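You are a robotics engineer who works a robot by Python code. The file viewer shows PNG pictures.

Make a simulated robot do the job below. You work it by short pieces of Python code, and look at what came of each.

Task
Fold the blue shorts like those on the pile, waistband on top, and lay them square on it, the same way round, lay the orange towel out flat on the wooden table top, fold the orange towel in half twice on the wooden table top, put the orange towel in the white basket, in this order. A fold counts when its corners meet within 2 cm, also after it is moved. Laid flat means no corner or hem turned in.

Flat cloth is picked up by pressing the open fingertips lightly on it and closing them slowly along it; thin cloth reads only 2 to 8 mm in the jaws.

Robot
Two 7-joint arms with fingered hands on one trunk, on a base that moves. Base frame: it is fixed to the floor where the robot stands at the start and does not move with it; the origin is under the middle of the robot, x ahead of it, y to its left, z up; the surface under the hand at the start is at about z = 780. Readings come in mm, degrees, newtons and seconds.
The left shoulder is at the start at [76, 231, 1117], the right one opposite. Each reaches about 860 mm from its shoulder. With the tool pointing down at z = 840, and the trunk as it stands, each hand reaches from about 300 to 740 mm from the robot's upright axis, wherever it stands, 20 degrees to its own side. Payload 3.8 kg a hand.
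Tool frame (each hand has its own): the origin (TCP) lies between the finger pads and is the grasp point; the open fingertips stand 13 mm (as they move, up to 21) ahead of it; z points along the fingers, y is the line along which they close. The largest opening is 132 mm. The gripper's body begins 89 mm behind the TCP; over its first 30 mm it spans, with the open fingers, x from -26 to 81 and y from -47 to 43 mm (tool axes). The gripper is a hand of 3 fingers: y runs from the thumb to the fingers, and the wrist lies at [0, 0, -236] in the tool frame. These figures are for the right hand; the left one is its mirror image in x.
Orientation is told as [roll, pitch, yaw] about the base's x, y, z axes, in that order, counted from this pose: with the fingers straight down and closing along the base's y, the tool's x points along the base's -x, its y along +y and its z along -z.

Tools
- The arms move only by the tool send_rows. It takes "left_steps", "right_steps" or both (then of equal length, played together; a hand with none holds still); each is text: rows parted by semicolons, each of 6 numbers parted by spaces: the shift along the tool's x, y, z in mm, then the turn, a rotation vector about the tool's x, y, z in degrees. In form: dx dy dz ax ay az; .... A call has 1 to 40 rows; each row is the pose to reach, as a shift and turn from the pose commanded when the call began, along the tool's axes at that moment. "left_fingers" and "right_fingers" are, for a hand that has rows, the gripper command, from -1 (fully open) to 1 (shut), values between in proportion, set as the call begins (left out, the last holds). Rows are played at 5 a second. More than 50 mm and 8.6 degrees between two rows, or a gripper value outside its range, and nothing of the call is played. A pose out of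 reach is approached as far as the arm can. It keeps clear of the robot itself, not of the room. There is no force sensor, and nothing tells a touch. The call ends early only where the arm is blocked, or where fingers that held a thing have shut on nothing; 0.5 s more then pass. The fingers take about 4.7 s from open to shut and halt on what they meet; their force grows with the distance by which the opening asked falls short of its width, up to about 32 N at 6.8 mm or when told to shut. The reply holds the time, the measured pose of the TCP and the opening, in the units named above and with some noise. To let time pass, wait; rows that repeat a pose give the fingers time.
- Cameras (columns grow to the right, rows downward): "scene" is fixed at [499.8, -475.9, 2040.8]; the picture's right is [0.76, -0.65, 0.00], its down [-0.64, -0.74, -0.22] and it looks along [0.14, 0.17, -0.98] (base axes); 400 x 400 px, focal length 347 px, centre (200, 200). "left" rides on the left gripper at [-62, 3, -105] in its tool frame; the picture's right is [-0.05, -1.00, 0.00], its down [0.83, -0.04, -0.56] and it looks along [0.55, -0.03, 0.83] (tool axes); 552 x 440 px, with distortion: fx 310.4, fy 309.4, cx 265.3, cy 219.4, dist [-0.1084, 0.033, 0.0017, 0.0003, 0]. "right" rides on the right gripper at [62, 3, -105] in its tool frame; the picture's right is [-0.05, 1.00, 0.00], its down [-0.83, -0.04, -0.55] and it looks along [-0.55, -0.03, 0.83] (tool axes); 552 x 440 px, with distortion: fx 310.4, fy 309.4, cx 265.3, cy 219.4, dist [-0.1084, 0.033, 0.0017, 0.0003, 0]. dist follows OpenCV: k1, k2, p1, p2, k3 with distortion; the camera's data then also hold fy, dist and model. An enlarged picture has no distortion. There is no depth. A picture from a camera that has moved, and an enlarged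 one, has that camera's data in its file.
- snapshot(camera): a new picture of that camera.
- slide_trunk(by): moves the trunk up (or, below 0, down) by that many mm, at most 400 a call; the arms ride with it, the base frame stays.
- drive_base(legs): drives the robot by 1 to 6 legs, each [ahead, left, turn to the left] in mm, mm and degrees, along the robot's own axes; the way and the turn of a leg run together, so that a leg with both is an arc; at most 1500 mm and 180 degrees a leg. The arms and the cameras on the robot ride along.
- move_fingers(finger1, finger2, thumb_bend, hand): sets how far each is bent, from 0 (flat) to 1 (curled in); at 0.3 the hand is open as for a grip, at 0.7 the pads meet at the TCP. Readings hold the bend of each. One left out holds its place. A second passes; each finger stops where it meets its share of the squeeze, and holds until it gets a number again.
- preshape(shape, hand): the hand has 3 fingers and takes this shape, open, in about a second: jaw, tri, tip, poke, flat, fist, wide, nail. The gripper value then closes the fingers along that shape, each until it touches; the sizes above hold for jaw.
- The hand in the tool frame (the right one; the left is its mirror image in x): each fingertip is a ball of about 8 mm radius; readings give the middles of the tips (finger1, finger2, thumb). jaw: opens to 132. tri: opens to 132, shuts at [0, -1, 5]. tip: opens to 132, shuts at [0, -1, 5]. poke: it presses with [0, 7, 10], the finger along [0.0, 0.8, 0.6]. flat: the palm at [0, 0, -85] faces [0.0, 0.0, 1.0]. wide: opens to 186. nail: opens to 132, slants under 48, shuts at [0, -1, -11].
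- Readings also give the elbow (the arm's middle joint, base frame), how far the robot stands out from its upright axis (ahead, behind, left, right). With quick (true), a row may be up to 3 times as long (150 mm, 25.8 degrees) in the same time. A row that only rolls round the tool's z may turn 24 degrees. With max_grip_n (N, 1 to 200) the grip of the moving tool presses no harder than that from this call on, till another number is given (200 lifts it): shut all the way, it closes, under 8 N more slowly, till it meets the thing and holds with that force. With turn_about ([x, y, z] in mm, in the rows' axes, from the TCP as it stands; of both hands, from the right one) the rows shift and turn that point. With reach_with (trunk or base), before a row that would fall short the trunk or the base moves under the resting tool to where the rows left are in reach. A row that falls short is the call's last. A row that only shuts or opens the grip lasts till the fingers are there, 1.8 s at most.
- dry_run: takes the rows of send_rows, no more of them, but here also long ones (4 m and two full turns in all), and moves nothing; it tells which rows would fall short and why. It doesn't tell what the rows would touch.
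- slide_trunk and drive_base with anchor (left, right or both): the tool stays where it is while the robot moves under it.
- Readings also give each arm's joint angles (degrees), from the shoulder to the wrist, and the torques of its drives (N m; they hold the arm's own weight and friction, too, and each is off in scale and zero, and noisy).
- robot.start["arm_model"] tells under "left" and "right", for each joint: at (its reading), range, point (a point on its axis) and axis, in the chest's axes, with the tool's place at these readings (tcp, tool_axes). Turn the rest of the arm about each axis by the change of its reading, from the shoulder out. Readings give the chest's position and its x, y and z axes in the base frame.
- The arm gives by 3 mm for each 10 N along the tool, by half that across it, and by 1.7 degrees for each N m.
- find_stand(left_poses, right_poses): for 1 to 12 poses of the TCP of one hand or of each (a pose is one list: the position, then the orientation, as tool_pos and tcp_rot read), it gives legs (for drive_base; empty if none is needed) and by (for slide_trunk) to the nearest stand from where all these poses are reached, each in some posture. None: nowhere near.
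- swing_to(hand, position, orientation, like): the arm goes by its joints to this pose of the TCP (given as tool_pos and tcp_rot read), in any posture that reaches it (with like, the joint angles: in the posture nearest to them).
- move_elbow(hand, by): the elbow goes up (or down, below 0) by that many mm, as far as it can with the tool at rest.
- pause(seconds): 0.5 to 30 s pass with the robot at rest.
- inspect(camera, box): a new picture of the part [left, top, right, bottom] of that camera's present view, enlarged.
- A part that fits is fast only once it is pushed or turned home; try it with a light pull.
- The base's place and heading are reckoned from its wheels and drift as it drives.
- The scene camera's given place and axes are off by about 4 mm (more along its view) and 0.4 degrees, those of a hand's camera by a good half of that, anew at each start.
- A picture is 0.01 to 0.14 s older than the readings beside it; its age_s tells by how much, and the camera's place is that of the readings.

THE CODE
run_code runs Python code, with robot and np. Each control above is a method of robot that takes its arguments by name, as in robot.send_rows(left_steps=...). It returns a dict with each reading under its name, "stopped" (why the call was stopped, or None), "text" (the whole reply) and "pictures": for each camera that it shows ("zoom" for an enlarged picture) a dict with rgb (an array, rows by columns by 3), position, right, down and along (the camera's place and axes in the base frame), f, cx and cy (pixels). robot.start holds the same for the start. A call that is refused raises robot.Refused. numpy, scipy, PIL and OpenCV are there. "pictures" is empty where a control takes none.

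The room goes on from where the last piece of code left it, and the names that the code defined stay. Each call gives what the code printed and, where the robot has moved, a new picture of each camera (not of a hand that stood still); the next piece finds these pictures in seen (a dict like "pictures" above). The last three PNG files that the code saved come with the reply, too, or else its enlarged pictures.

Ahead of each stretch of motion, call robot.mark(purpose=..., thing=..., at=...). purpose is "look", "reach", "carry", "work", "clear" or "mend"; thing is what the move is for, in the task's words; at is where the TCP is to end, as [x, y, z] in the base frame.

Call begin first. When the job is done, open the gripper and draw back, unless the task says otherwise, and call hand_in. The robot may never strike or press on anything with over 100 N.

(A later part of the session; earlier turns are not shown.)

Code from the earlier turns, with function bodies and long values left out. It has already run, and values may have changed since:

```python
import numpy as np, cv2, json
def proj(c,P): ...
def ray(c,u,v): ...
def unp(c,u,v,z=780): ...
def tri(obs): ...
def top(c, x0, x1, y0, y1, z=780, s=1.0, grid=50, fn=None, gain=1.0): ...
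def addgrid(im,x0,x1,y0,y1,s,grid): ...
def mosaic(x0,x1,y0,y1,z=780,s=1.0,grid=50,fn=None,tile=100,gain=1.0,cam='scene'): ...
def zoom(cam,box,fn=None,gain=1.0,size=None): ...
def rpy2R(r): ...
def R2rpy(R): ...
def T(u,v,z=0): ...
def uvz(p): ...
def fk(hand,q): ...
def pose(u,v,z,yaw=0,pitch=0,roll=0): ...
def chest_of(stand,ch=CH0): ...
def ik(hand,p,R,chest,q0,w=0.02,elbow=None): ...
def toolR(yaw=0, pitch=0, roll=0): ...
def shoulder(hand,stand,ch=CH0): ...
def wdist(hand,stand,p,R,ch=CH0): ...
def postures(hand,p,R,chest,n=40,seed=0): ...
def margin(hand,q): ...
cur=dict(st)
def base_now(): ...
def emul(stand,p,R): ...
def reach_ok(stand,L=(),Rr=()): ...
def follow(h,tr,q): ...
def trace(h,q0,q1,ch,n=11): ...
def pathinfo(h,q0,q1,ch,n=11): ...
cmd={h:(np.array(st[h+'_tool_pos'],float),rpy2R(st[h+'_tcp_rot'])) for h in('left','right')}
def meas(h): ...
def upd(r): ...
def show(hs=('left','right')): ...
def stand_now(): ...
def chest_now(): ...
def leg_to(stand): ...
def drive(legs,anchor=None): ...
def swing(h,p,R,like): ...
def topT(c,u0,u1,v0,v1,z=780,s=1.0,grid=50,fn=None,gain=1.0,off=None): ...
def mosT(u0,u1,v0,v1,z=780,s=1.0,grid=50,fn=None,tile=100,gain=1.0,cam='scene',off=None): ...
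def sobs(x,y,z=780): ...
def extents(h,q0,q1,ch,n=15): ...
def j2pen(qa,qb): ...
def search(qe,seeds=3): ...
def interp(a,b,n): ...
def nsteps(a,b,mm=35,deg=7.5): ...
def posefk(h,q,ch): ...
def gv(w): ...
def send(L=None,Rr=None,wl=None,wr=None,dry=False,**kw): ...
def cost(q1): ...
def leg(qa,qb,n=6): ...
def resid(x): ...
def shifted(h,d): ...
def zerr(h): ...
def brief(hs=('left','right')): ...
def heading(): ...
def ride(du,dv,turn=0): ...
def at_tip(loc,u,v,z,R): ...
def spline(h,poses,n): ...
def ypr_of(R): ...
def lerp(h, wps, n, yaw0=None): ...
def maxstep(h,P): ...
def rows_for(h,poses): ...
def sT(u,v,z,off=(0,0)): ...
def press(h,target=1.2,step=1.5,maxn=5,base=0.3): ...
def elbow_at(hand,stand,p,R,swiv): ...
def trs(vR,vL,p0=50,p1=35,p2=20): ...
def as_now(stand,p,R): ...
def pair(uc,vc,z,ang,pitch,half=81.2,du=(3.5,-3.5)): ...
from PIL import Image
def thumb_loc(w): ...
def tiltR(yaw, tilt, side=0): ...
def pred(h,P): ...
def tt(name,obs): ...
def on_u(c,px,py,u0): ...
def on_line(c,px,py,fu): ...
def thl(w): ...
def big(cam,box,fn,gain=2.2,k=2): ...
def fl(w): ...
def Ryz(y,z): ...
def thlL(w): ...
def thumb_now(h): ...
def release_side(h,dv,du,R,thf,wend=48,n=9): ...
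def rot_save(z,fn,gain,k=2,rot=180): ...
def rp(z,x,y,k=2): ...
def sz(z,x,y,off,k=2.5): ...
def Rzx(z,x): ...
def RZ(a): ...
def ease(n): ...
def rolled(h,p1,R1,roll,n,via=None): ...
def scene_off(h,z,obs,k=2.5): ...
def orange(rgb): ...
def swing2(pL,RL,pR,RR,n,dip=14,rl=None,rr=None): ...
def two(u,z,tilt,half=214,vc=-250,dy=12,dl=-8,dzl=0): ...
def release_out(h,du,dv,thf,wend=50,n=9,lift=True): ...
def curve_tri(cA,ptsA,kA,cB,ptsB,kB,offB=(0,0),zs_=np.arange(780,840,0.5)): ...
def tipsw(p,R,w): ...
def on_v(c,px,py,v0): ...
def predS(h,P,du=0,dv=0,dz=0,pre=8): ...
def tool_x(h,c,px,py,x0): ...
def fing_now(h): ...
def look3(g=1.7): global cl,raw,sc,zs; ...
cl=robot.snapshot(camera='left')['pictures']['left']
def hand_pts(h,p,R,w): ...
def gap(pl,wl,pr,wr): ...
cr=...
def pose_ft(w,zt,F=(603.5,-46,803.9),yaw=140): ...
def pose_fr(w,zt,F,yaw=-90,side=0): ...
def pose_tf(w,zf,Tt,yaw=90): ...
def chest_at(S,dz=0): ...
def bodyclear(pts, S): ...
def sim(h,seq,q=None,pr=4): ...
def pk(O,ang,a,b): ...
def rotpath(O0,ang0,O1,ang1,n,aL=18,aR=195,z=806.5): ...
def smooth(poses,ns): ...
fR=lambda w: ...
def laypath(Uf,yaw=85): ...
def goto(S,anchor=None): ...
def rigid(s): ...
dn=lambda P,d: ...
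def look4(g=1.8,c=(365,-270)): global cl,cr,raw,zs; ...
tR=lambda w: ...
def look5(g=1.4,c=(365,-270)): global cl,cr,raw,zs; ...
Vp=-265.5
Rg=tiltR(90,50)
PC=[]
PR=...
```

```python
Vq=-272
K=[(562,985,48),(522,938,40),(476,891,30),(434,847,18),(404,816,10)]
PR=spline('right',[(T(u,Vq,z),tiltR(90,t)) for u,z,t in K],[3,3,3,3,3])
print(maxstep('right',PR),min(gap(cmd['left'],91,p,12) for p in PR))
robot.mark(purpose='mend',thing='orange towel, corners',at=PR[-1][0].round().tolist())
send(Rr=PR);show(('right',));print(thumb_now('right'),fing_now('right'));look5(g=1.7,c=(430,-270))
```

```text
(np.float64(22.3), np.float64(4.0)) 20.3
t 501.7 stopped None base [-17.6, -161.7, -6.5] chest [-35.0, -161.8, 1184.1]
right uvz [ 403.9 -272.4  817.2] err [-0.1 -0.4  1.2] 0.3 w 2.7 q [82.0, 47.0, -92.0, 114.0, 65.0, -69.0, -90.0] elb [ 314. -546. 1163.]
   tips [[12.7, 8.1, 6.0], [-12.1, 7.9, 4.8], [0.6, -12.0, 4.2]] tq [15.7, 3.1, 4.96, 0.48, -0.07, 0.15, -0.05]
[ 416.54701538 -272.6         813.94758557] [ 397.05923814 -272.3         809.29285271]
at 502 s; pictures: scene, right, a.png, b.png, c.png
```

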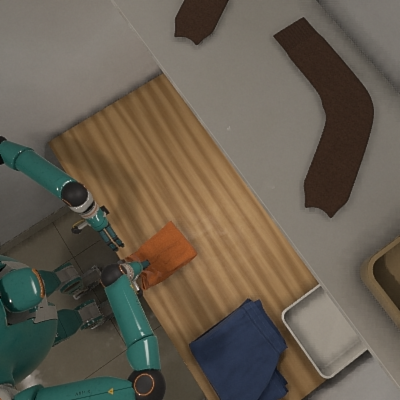

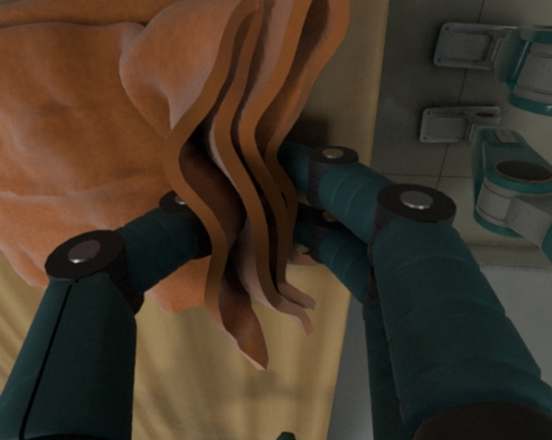

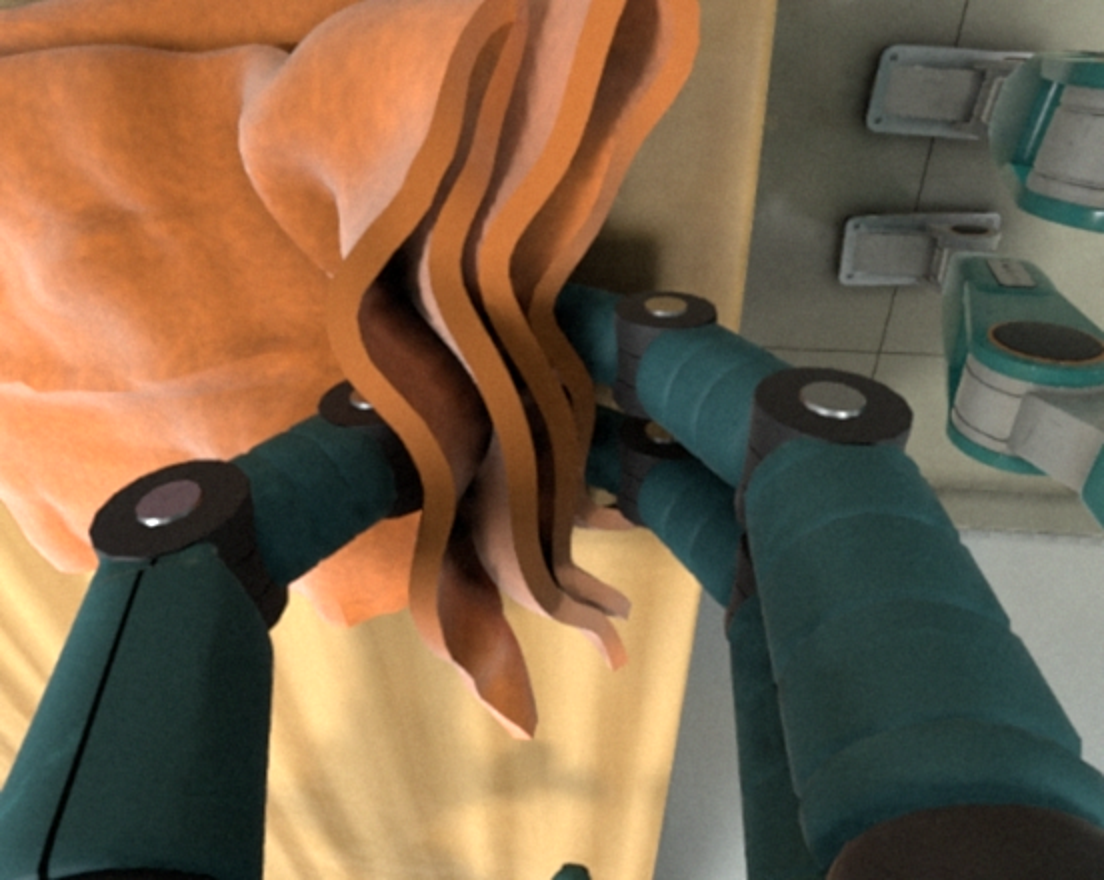

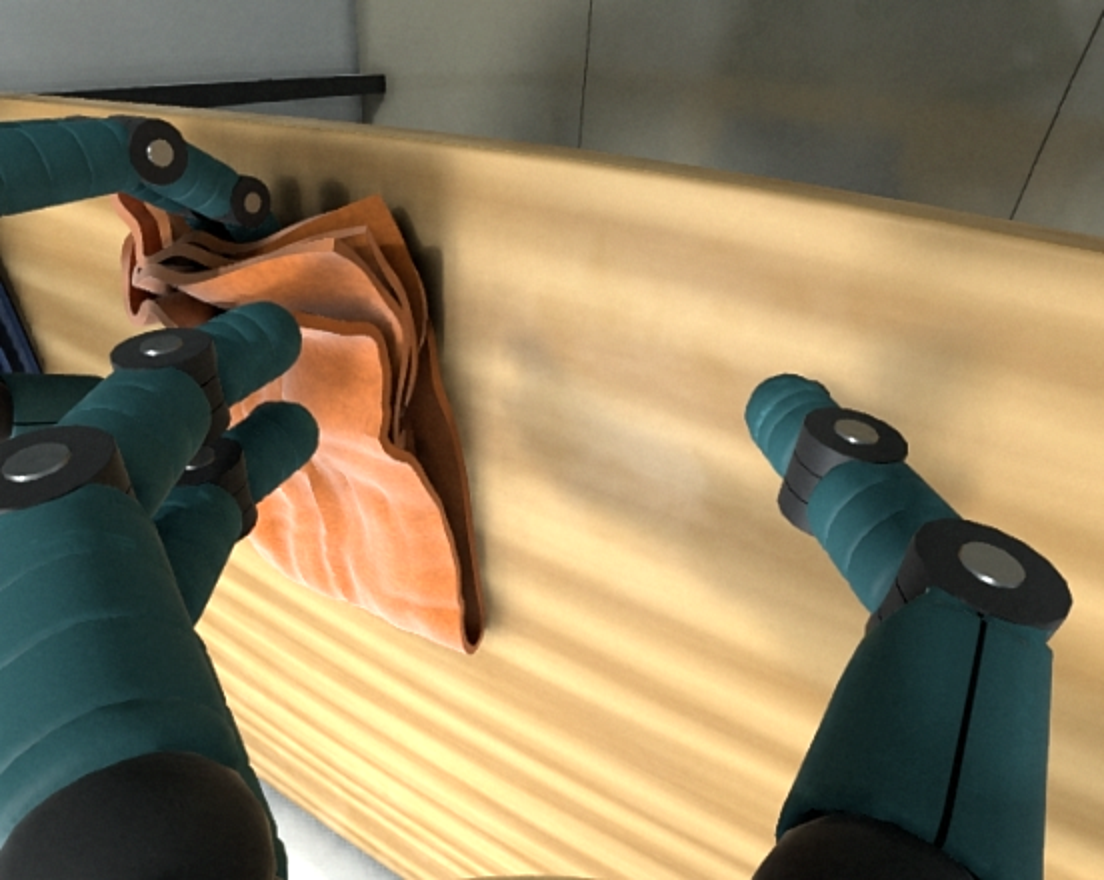

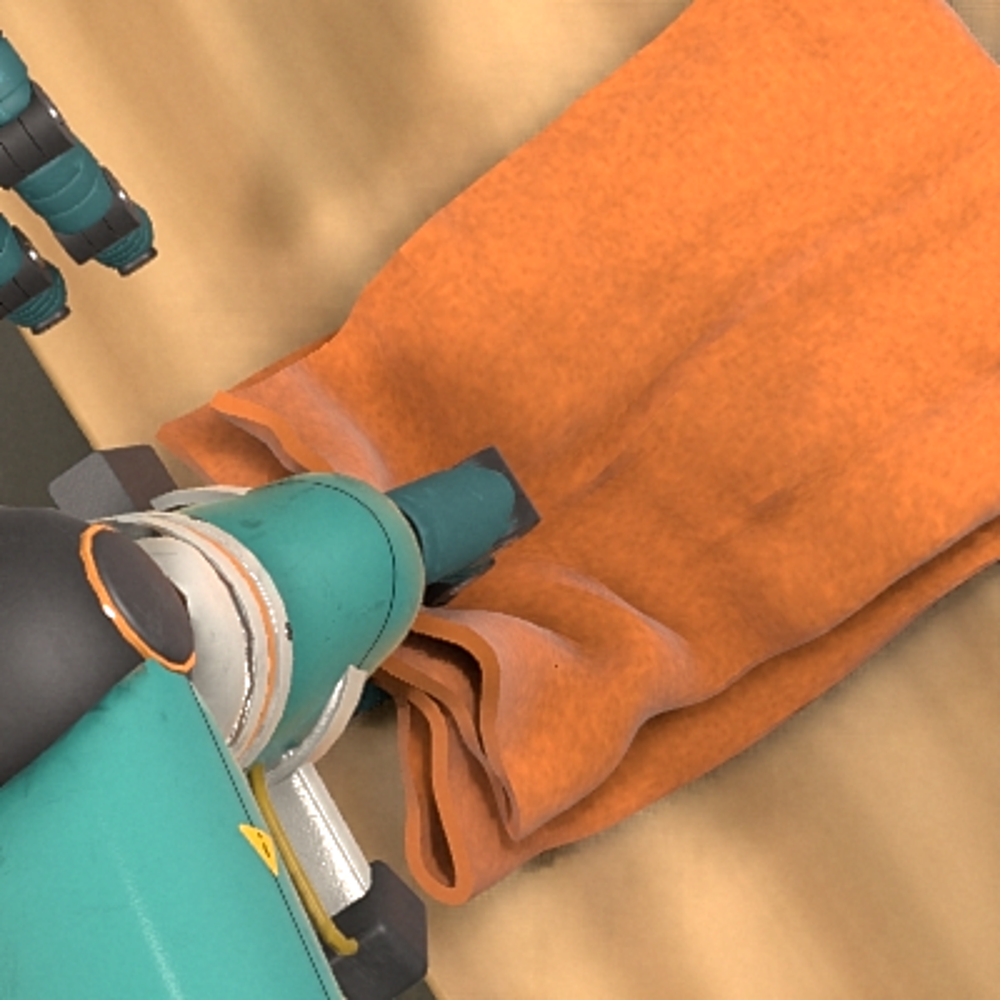

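```python
R10=tiltR(90,10)
PO=[(T(400,Vq,808),R10)]+[at_tip(tR(min(6+5.6*i,30)),413,Vq,805.5,R10) for i in range(1,6)]
robot.mark(purpose='clear',thing='orange towel',at=T(375,Vq-10,875).round().tolist())
send(Rr=PO[:1]);send(Rr=PO[1:],wr=30)
cr1=robot.snapshot(camera='right')['pictures']['right'];cl1=robot.snapshot(camera='left')['pictures']['left']
pa,Ra=cmd['right']
PR=spline('right',[(pa+T(-6,0,20),tiltR(90,14)),(T(372,Vq-4,868),tiltR(90,35))],[2,4])
send(Rr=PR);show(('right',));look5(g=1.7,c=(420,-270))
Image.fromarray(np.clip(np.concatenate([cr1['rgb']*1.7,cl1['rgb']*1.8],1),0,255).astype(np.uint8)).save('d.png')
Image.open('a.png').save('a.png');Image.open('b.png').save('b.png');Image.open('c.png').save('c.png')
```

```text
t 505.9 stopped None base [-17.6, -161.7, -6.5] chest [-35.0, -162.0, 1184.1]
right uvz [ 372.3 -276.2  870. ] err [ 0.3 -0.2  2. ] 0.5 w 17.0 q [82.0, 48.0, -98.0, 138.0, 32.0, -88.0, -63.0] elb [ 312. -550. 1161.]
   tips [[12.0, 17.4, 5.0], [-11.6, 16.9, 4.8], [0.5, -16.4, 4.3]] tq [13.94, 2.54, 4.3, 1.27, -0.25, -0.07, -0.08]
at 506 s; pictures: scene, right, a.png, b.png, c.png
```

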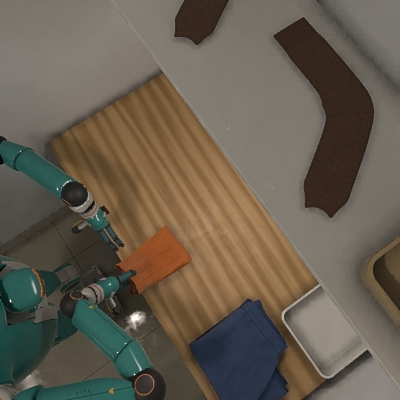

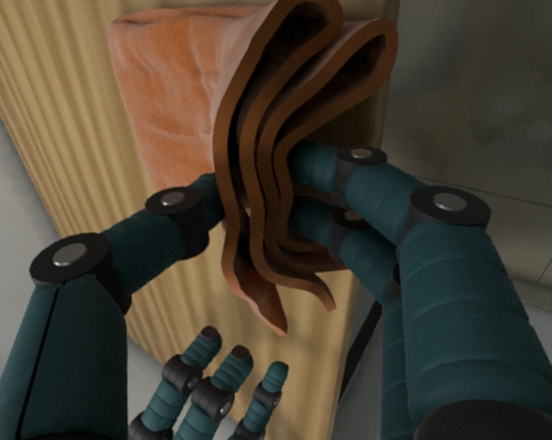

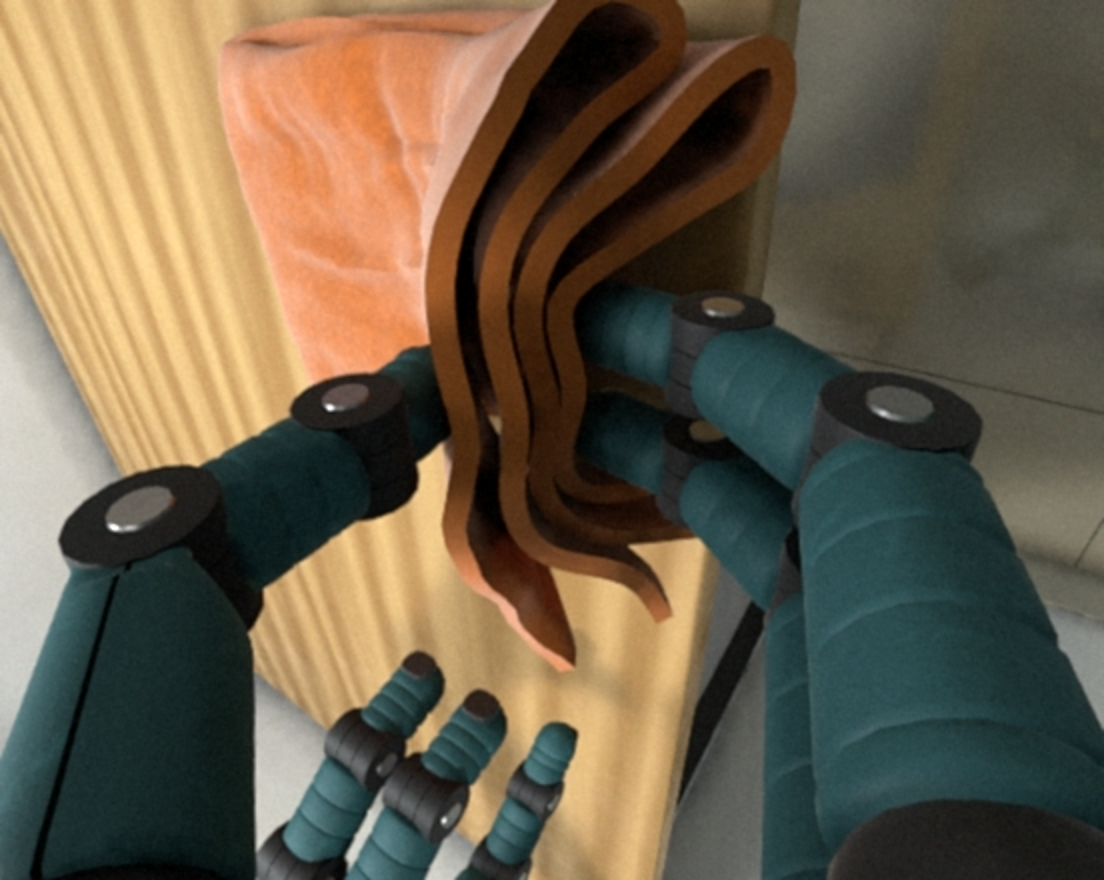

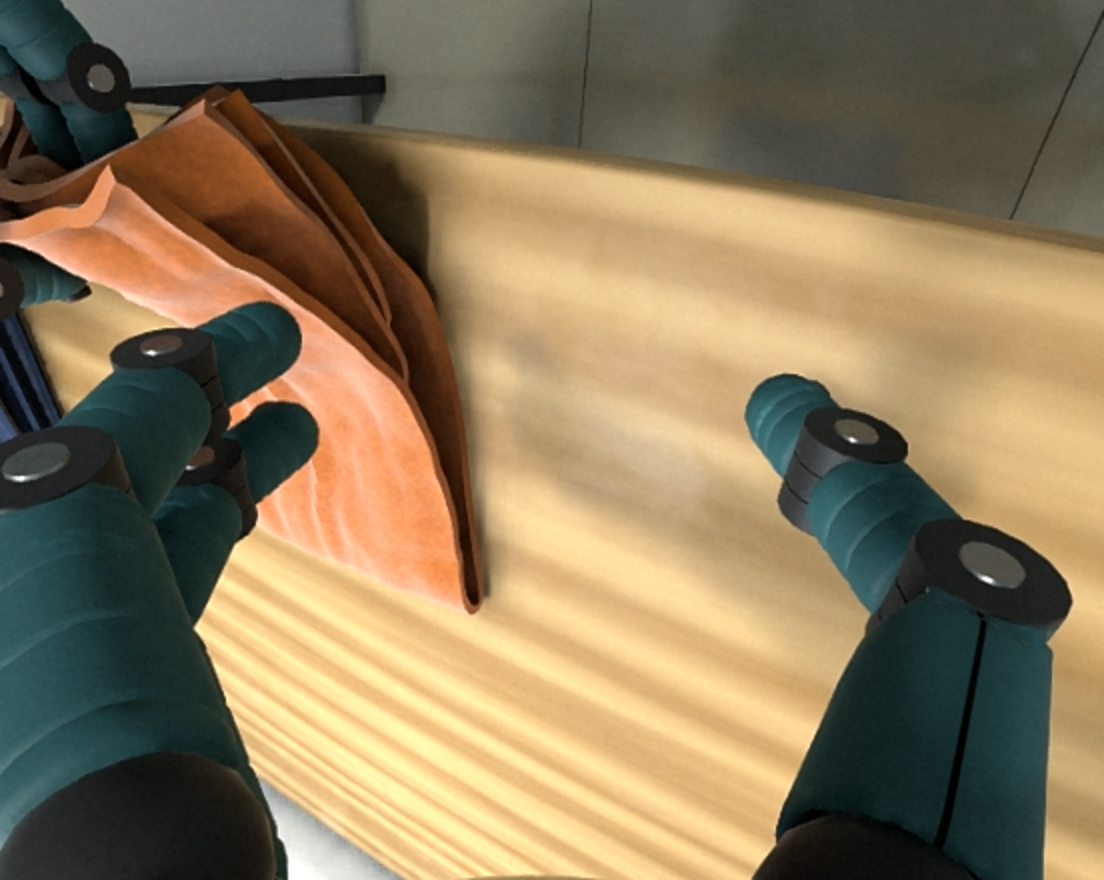

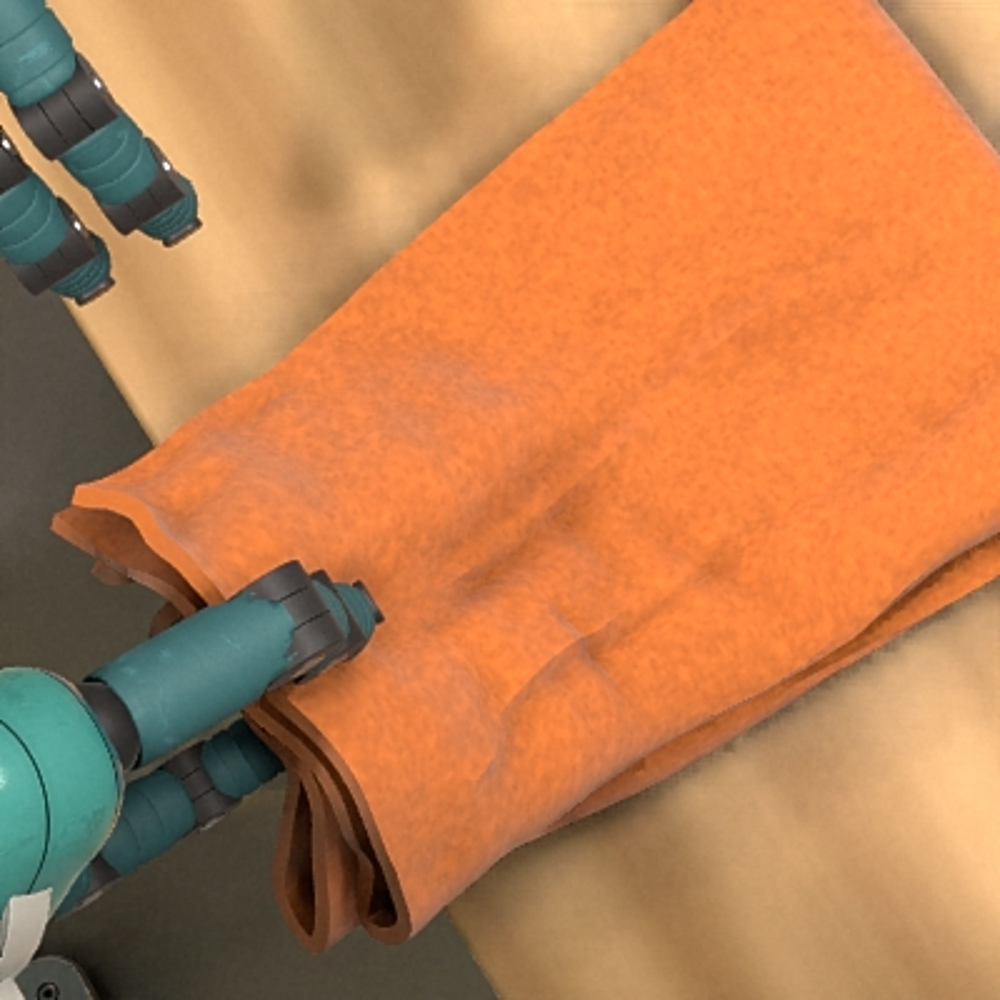

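```python
Image.open('d.png').save('d.png')
print(cur['text'][:1800])
```

```text
time: 505.9
left_tool_pos: [375.7, -168.8, 859.7]
left_tcp_rot: [27.8, 0.2, 173.6]
left_gripper_width: 91.4
left_shape: jaw
left_bend: [0.42, 0.42, 0.42]
left_fingertips: [[-12.0, 53.7, 5.4], [11.5, 54.4, 5.3], [0.0, -55.0, 3.7]]
left_joint angles: [54.7, 46.3, -54.8, 111.2, 76.0, -69.8, -23.1]
left_joint torques: [13.27, 3.69, 6.19, 3.56, 0.17, 0.45, 0.07]
left_elbow: [283.0, 221.0, 1051.0]
right_tool_pos: [338.6, -316.6, 870.0]
right_tcp_rot: [-35.2, -0.4, 83.6]
right_gripper_width: 17.0
right_shape: jaw
right_bend: [0.65, 0.65, 0.65]
right_fingertips: [[12.0, 17.4, 5.0], [-11.6, 16.9, 4.8], [0.5, -16.4, 4.3]]
right_joint angles: [81.9, 48.1, -97.8, 138.0, 31.7, -87.5, -63.3]
right_joint torques: [13.94, 2.54, 4.3, 1.27, -0.25, -0.07, -0.08]
right_elbow: [247.9, -582.0, 1161.0]
right joints allow a turn about the tool's z of: [300.0, -170.0]
trunk travel left (down, up): [-482.0, -1.0]
robot x, y, heading: [-17.6, -161.7, -6.5]
stands out: [440.0, 280.0, 480.0, 460.0]
chest position: [-35.0, -162.0, 1184.1]
chest axes: [[0.987, -0.1119, -0.1153], [0.1126, 0.9936, 0.0001], [0.1145, -0.013, 0.9933]]
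at 506 s; pictures: d.png
```

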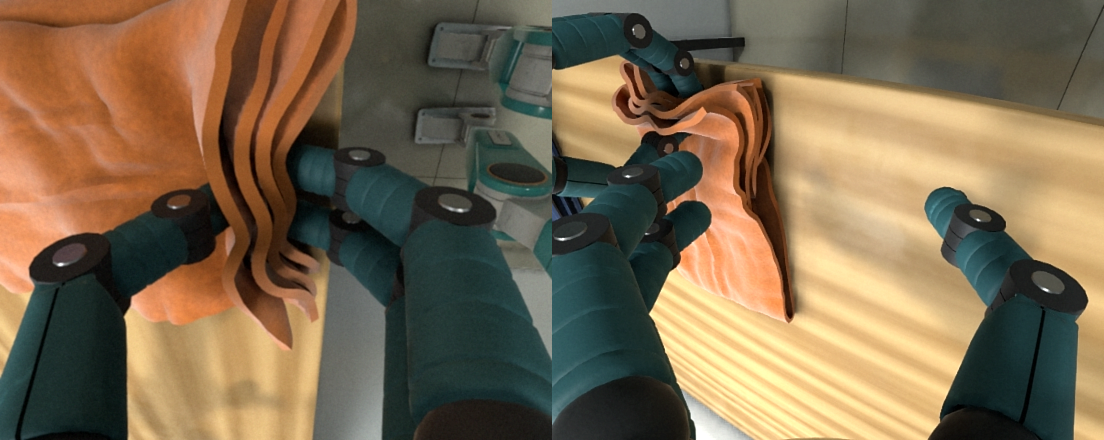

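```python
Vq=-276;R12=tiltR(90,12)
PR=spline('right',[(T(376,Vq,835),tiltR(90,22)),at_tip(np.array([0,-16.4,4.3]),397,Vq,806,R12)],[3,3])
robot.mark(purpose='mend',thing='orange towel',at=PR[-1][0].round().tolist())
send(Rr=PR)
PO=[at_tip(tR(min(17+5.6*i,44)),397,Vq,805.5,R12) for i in range(1,7)]
send(Rr=PO,wr=44);show(('right',));look5(g=1.7,c=(400,-270))
```

```text
t 509.3 stopped None base [-17.6, -161.7, -6.5] chest [-35.1, -161.9, 1184.1]
right uvz [ 366.  -276.3  804.7] err [ 0.6 -0.3  1. ] 0.2 w 34.1 q [80.0, 48.0, -96.0, 122.0, 57.0, -70.0, -81.0] elb [ 311. -551. 1154.]
   tips [[12.4, 21.4, 3.8], [-11.8, 20.4, 4.2], [0.5, -22.8, 2.1]] tq [15.47, 3.63, 4.85, 0.77, -0.03, 0.07, -0.03]
at 509 s; pictures: scene, right, a.png, b.png, c.png
```

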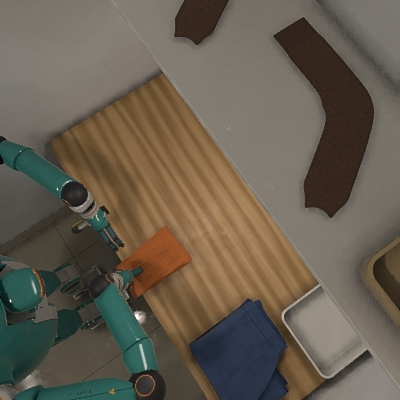

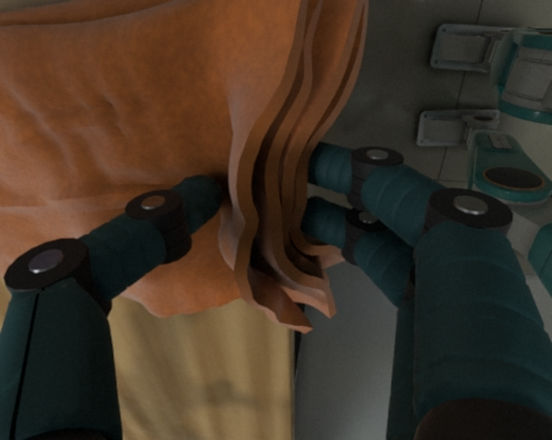

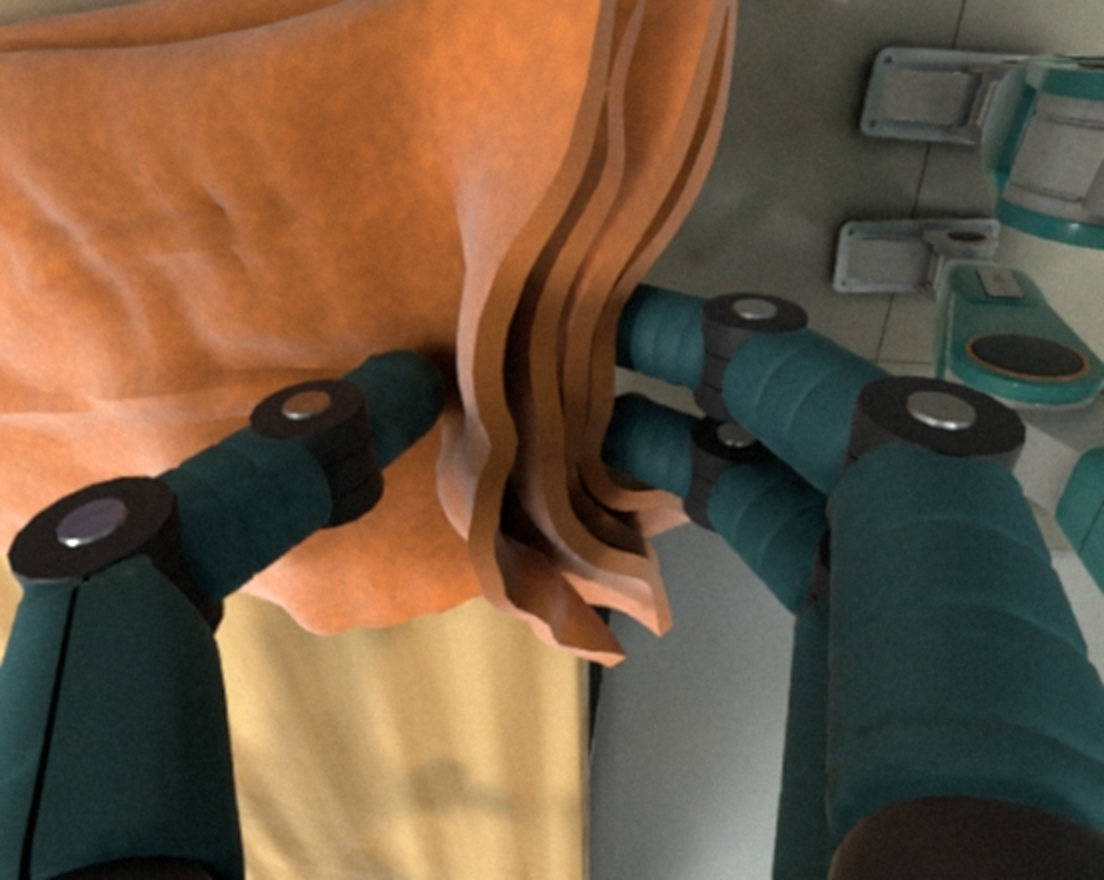

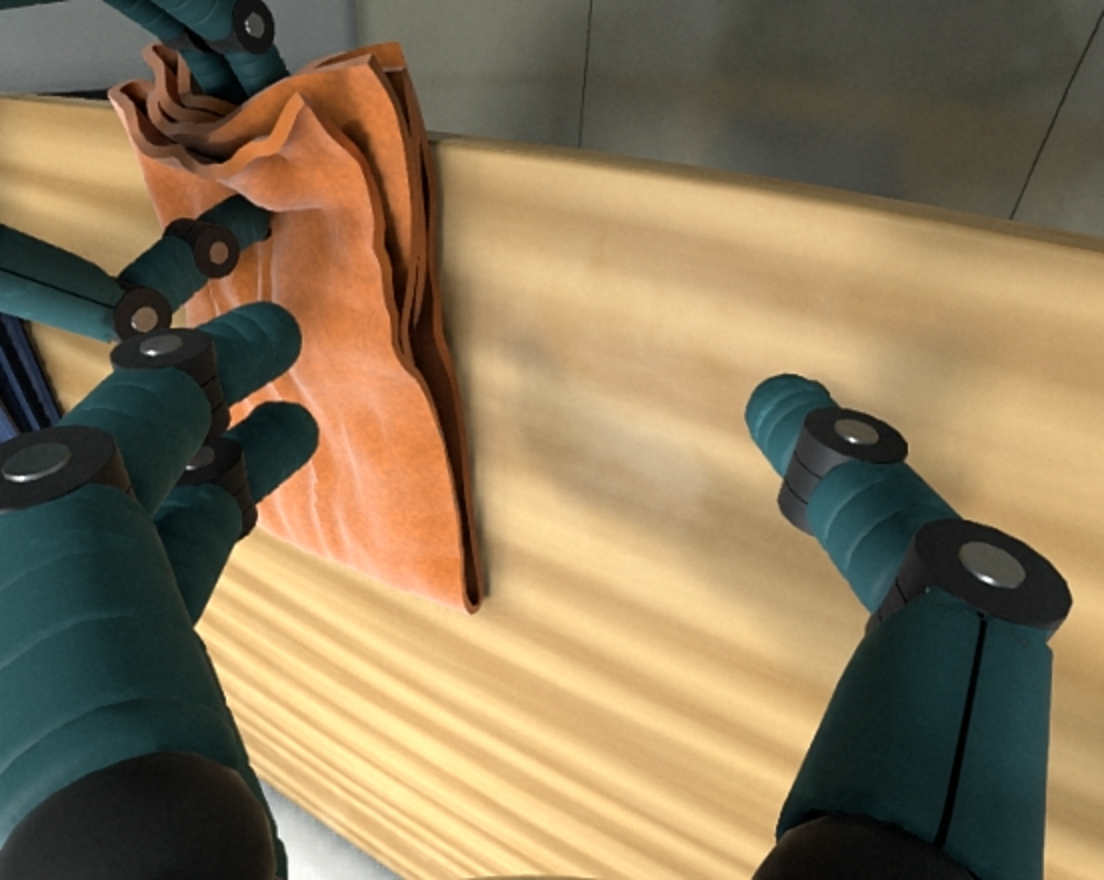

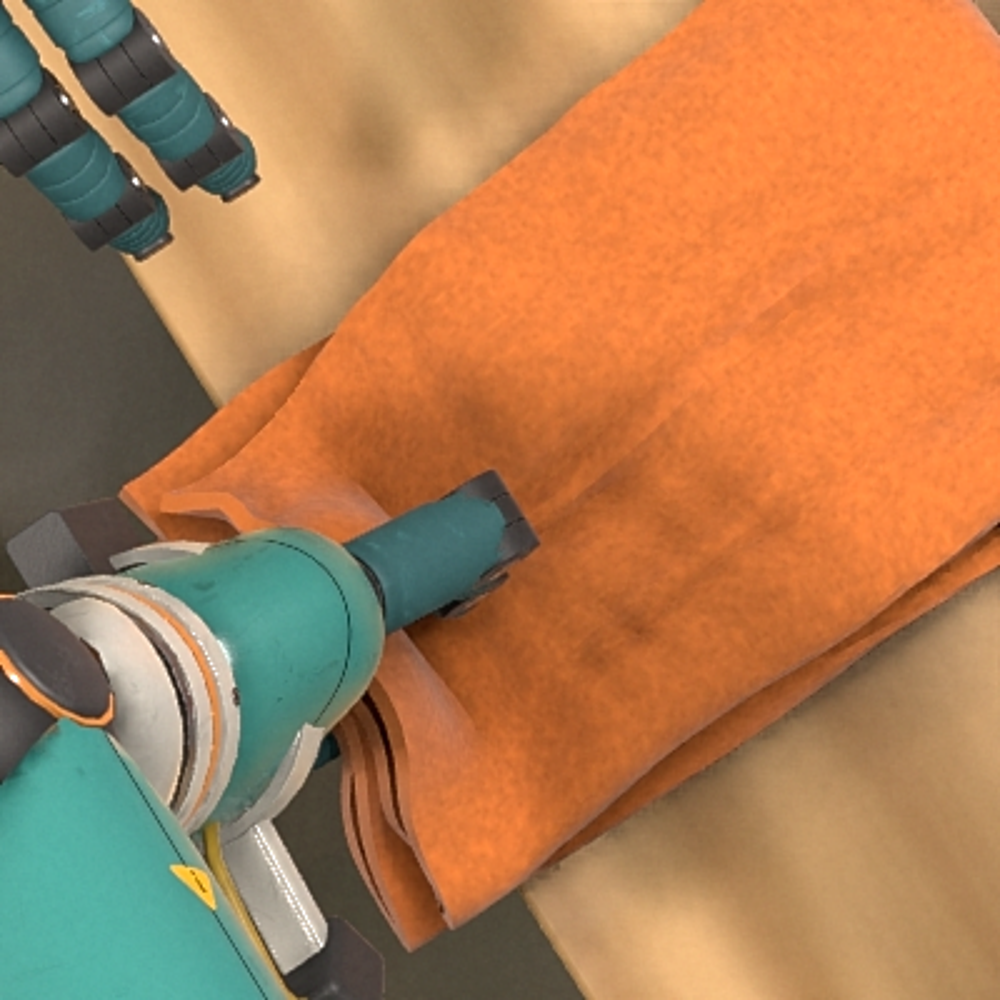

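```python
PC=[at_tip(np.array([0,-max(22.8-2.8*i,13),4.0]),390,Vq,806,R12) for i in range(1,7)]
robot.mark(purpose='mend',thing='orange towel',at=T(422,Vq,810).round().tolist())
send(Rr=PC,wr=0);print(cur['right_fingertips'],cur['right_gripper_width'])
PR=spline('right',[(T(410,Vq,850),tiltR(90,20)),(T(470,Vq,935),tiltR(90,35)),(T(545,Vq,1008),tiltR(90,46)),(T(590,Vq,1005),tiltR(90,48))],[3,3,3,3])
print(maxstep('right',PR))
send(Rr=PR);show(('right',));look5(g=1.7,c=(585,-240))
```

```text
[[11.9, 10.8, 3.5], [-11.7, 9.8, 2.7], [0.2, -12.7, 0.9]] 16.6
(np.float64(39.9), np.float64(5.0))
t 514.0 stopped None base [-17.6, -161.7, -6.5] chest [-34.0, -162.0, 1183.6]
right uvz [ 589.9 -277.3 1007.4] err [-0.1 -1.3  2.4] 0.3 w 15.7 q [96.0, 53.0, -89.0, 109.0, 43.0, -69.0, -88.0] elb [ 313. -548. 1244.]
   tips [[11.9, 8.1, 3.1], [-12.1, 7.6, 1.9], [-0.7, -14.5, 2.3]] tq [17.99, 3.17, 6.06, -0.92, -0.6, 0.03, 0.04]
at 515 s; pictures: scene, right, a.png, b.png, c.png
```

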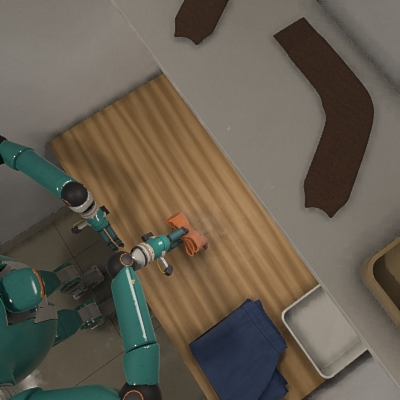

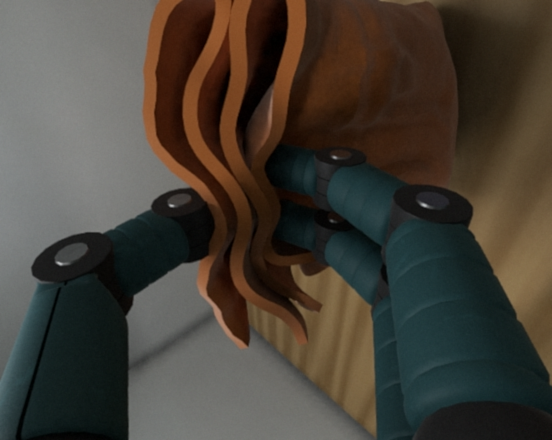

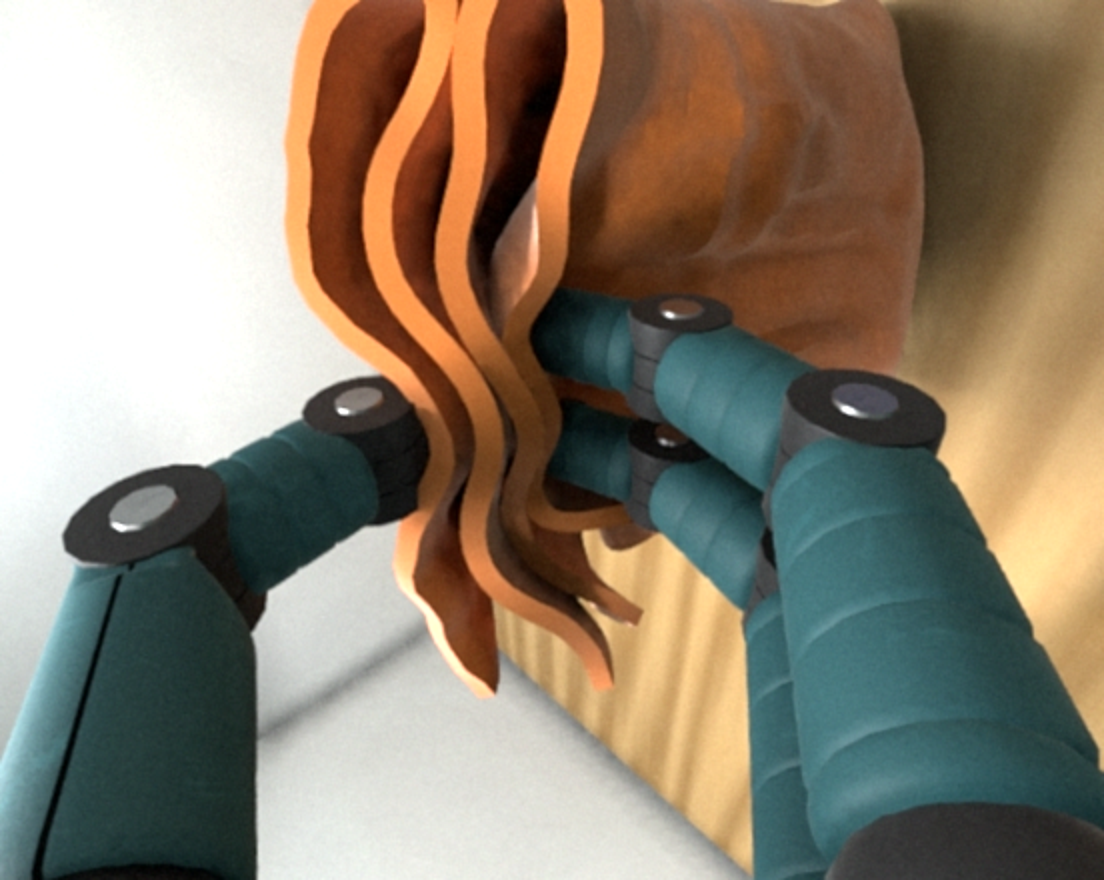

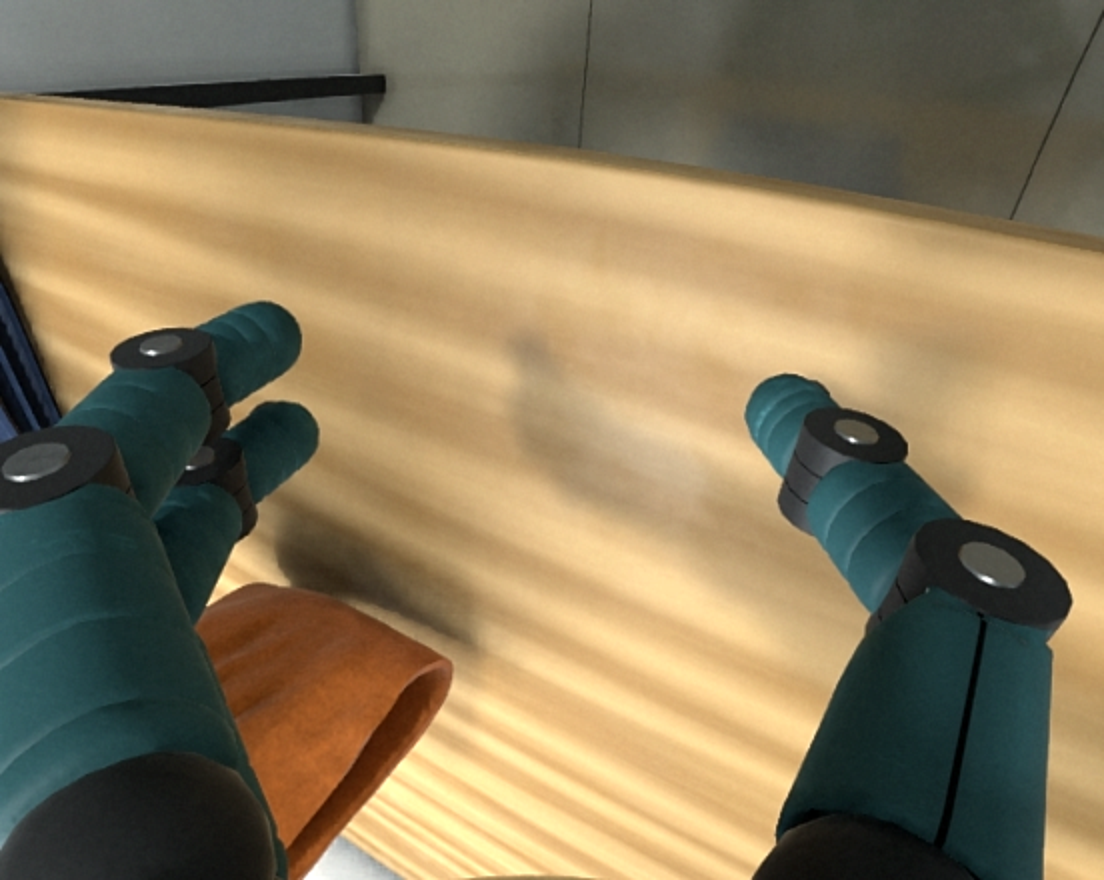

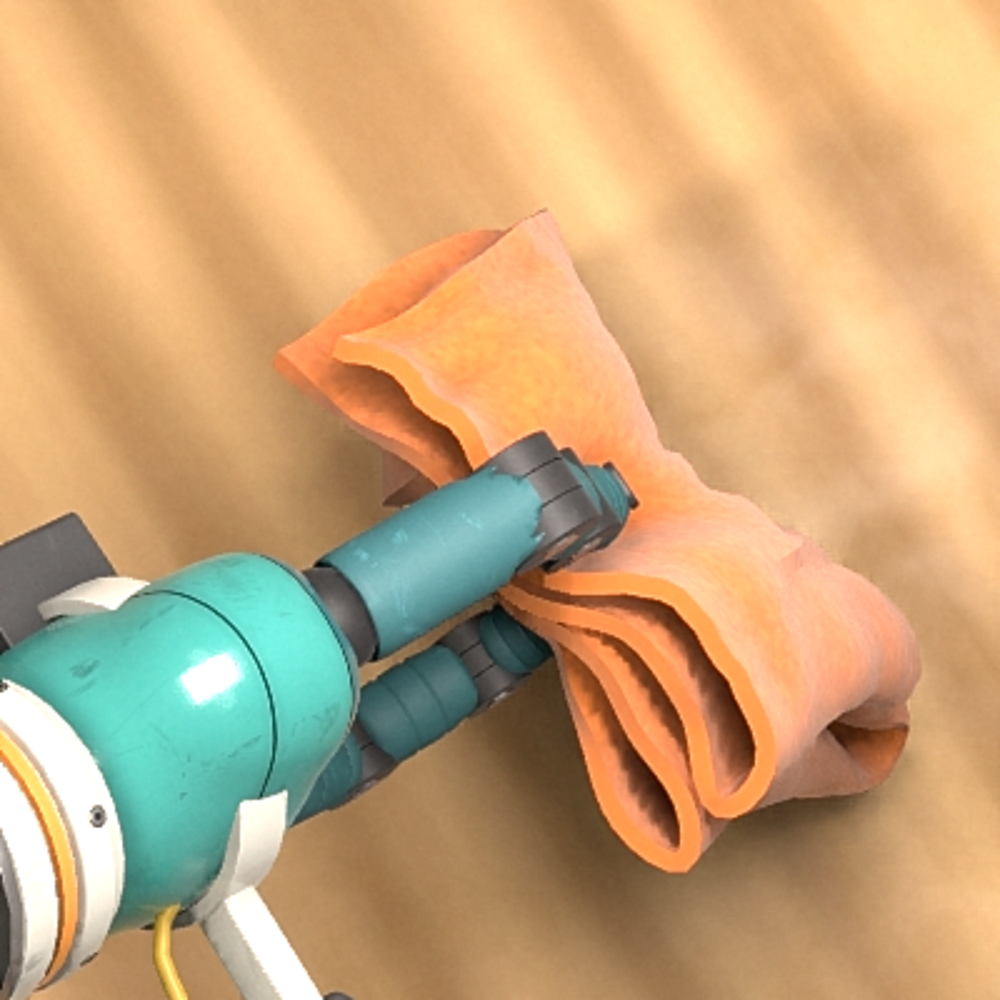

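```python
K=[(578,985,48),(538,938,40),(492,891,30),(450,847,18),(416,809,10)]
PR=spline('right',[(T(u,Vq,z),tiltR(90,t)) for u,z,t in K],[1,3,3,3,4])
print(maxstep('right',PR))
send(Rr=PR);print(thumb_now('right'))
tp=thumb_now('right');R6=tiltR(90,6)
PO=[at_tip(np.array([0,-min(14.5+2.8*i,41),2.3+min(i,6)*0.35]),tp[0],Vq,802.5,tiltR(90,10-min(i,8)*0.75)) for i in range(1,12)]
robot.mark(purpose='clear',thing='orange towel',at=PO[-1][0].round().tolist())
send(Rr=PO,wr=64);show(('right',));print(thumb_now('right'),fing_now('right'));look5(g=1.7,c=(420,-270))
```

```text
(np.float64(23.3), np.float64(4.0))
[ 428.50110991 -276.4         810.08731369]
t 522.1 stopped None base [-17.6, -161.7, -6.5] chest [-34.5, -161.9, 1184.0]
right uvz [ 388.  -276.6  806.2] err [ 0.7 -0.6  2.2] 0.2 w 64.1 q [82.0, 47.0, -94.0, 112.0, 72.0, -67.0, -94.0] elb [ 315. -545. 1163.]
   tips [[12.0, 39.4, 5.0], [-12.2, 40.3, 4.6], [0.1, -41.3, 3.9]] tq [16.16, 3.09, 4.93, 1.09, 0.0, 0.07, 0.0]
[ 428.76550089 -276.1         803.01970897] [ 347.87595903 -275.9         796.46116348]
at 522 s; pictures: scene, right, a.png, b.png, c.png
```

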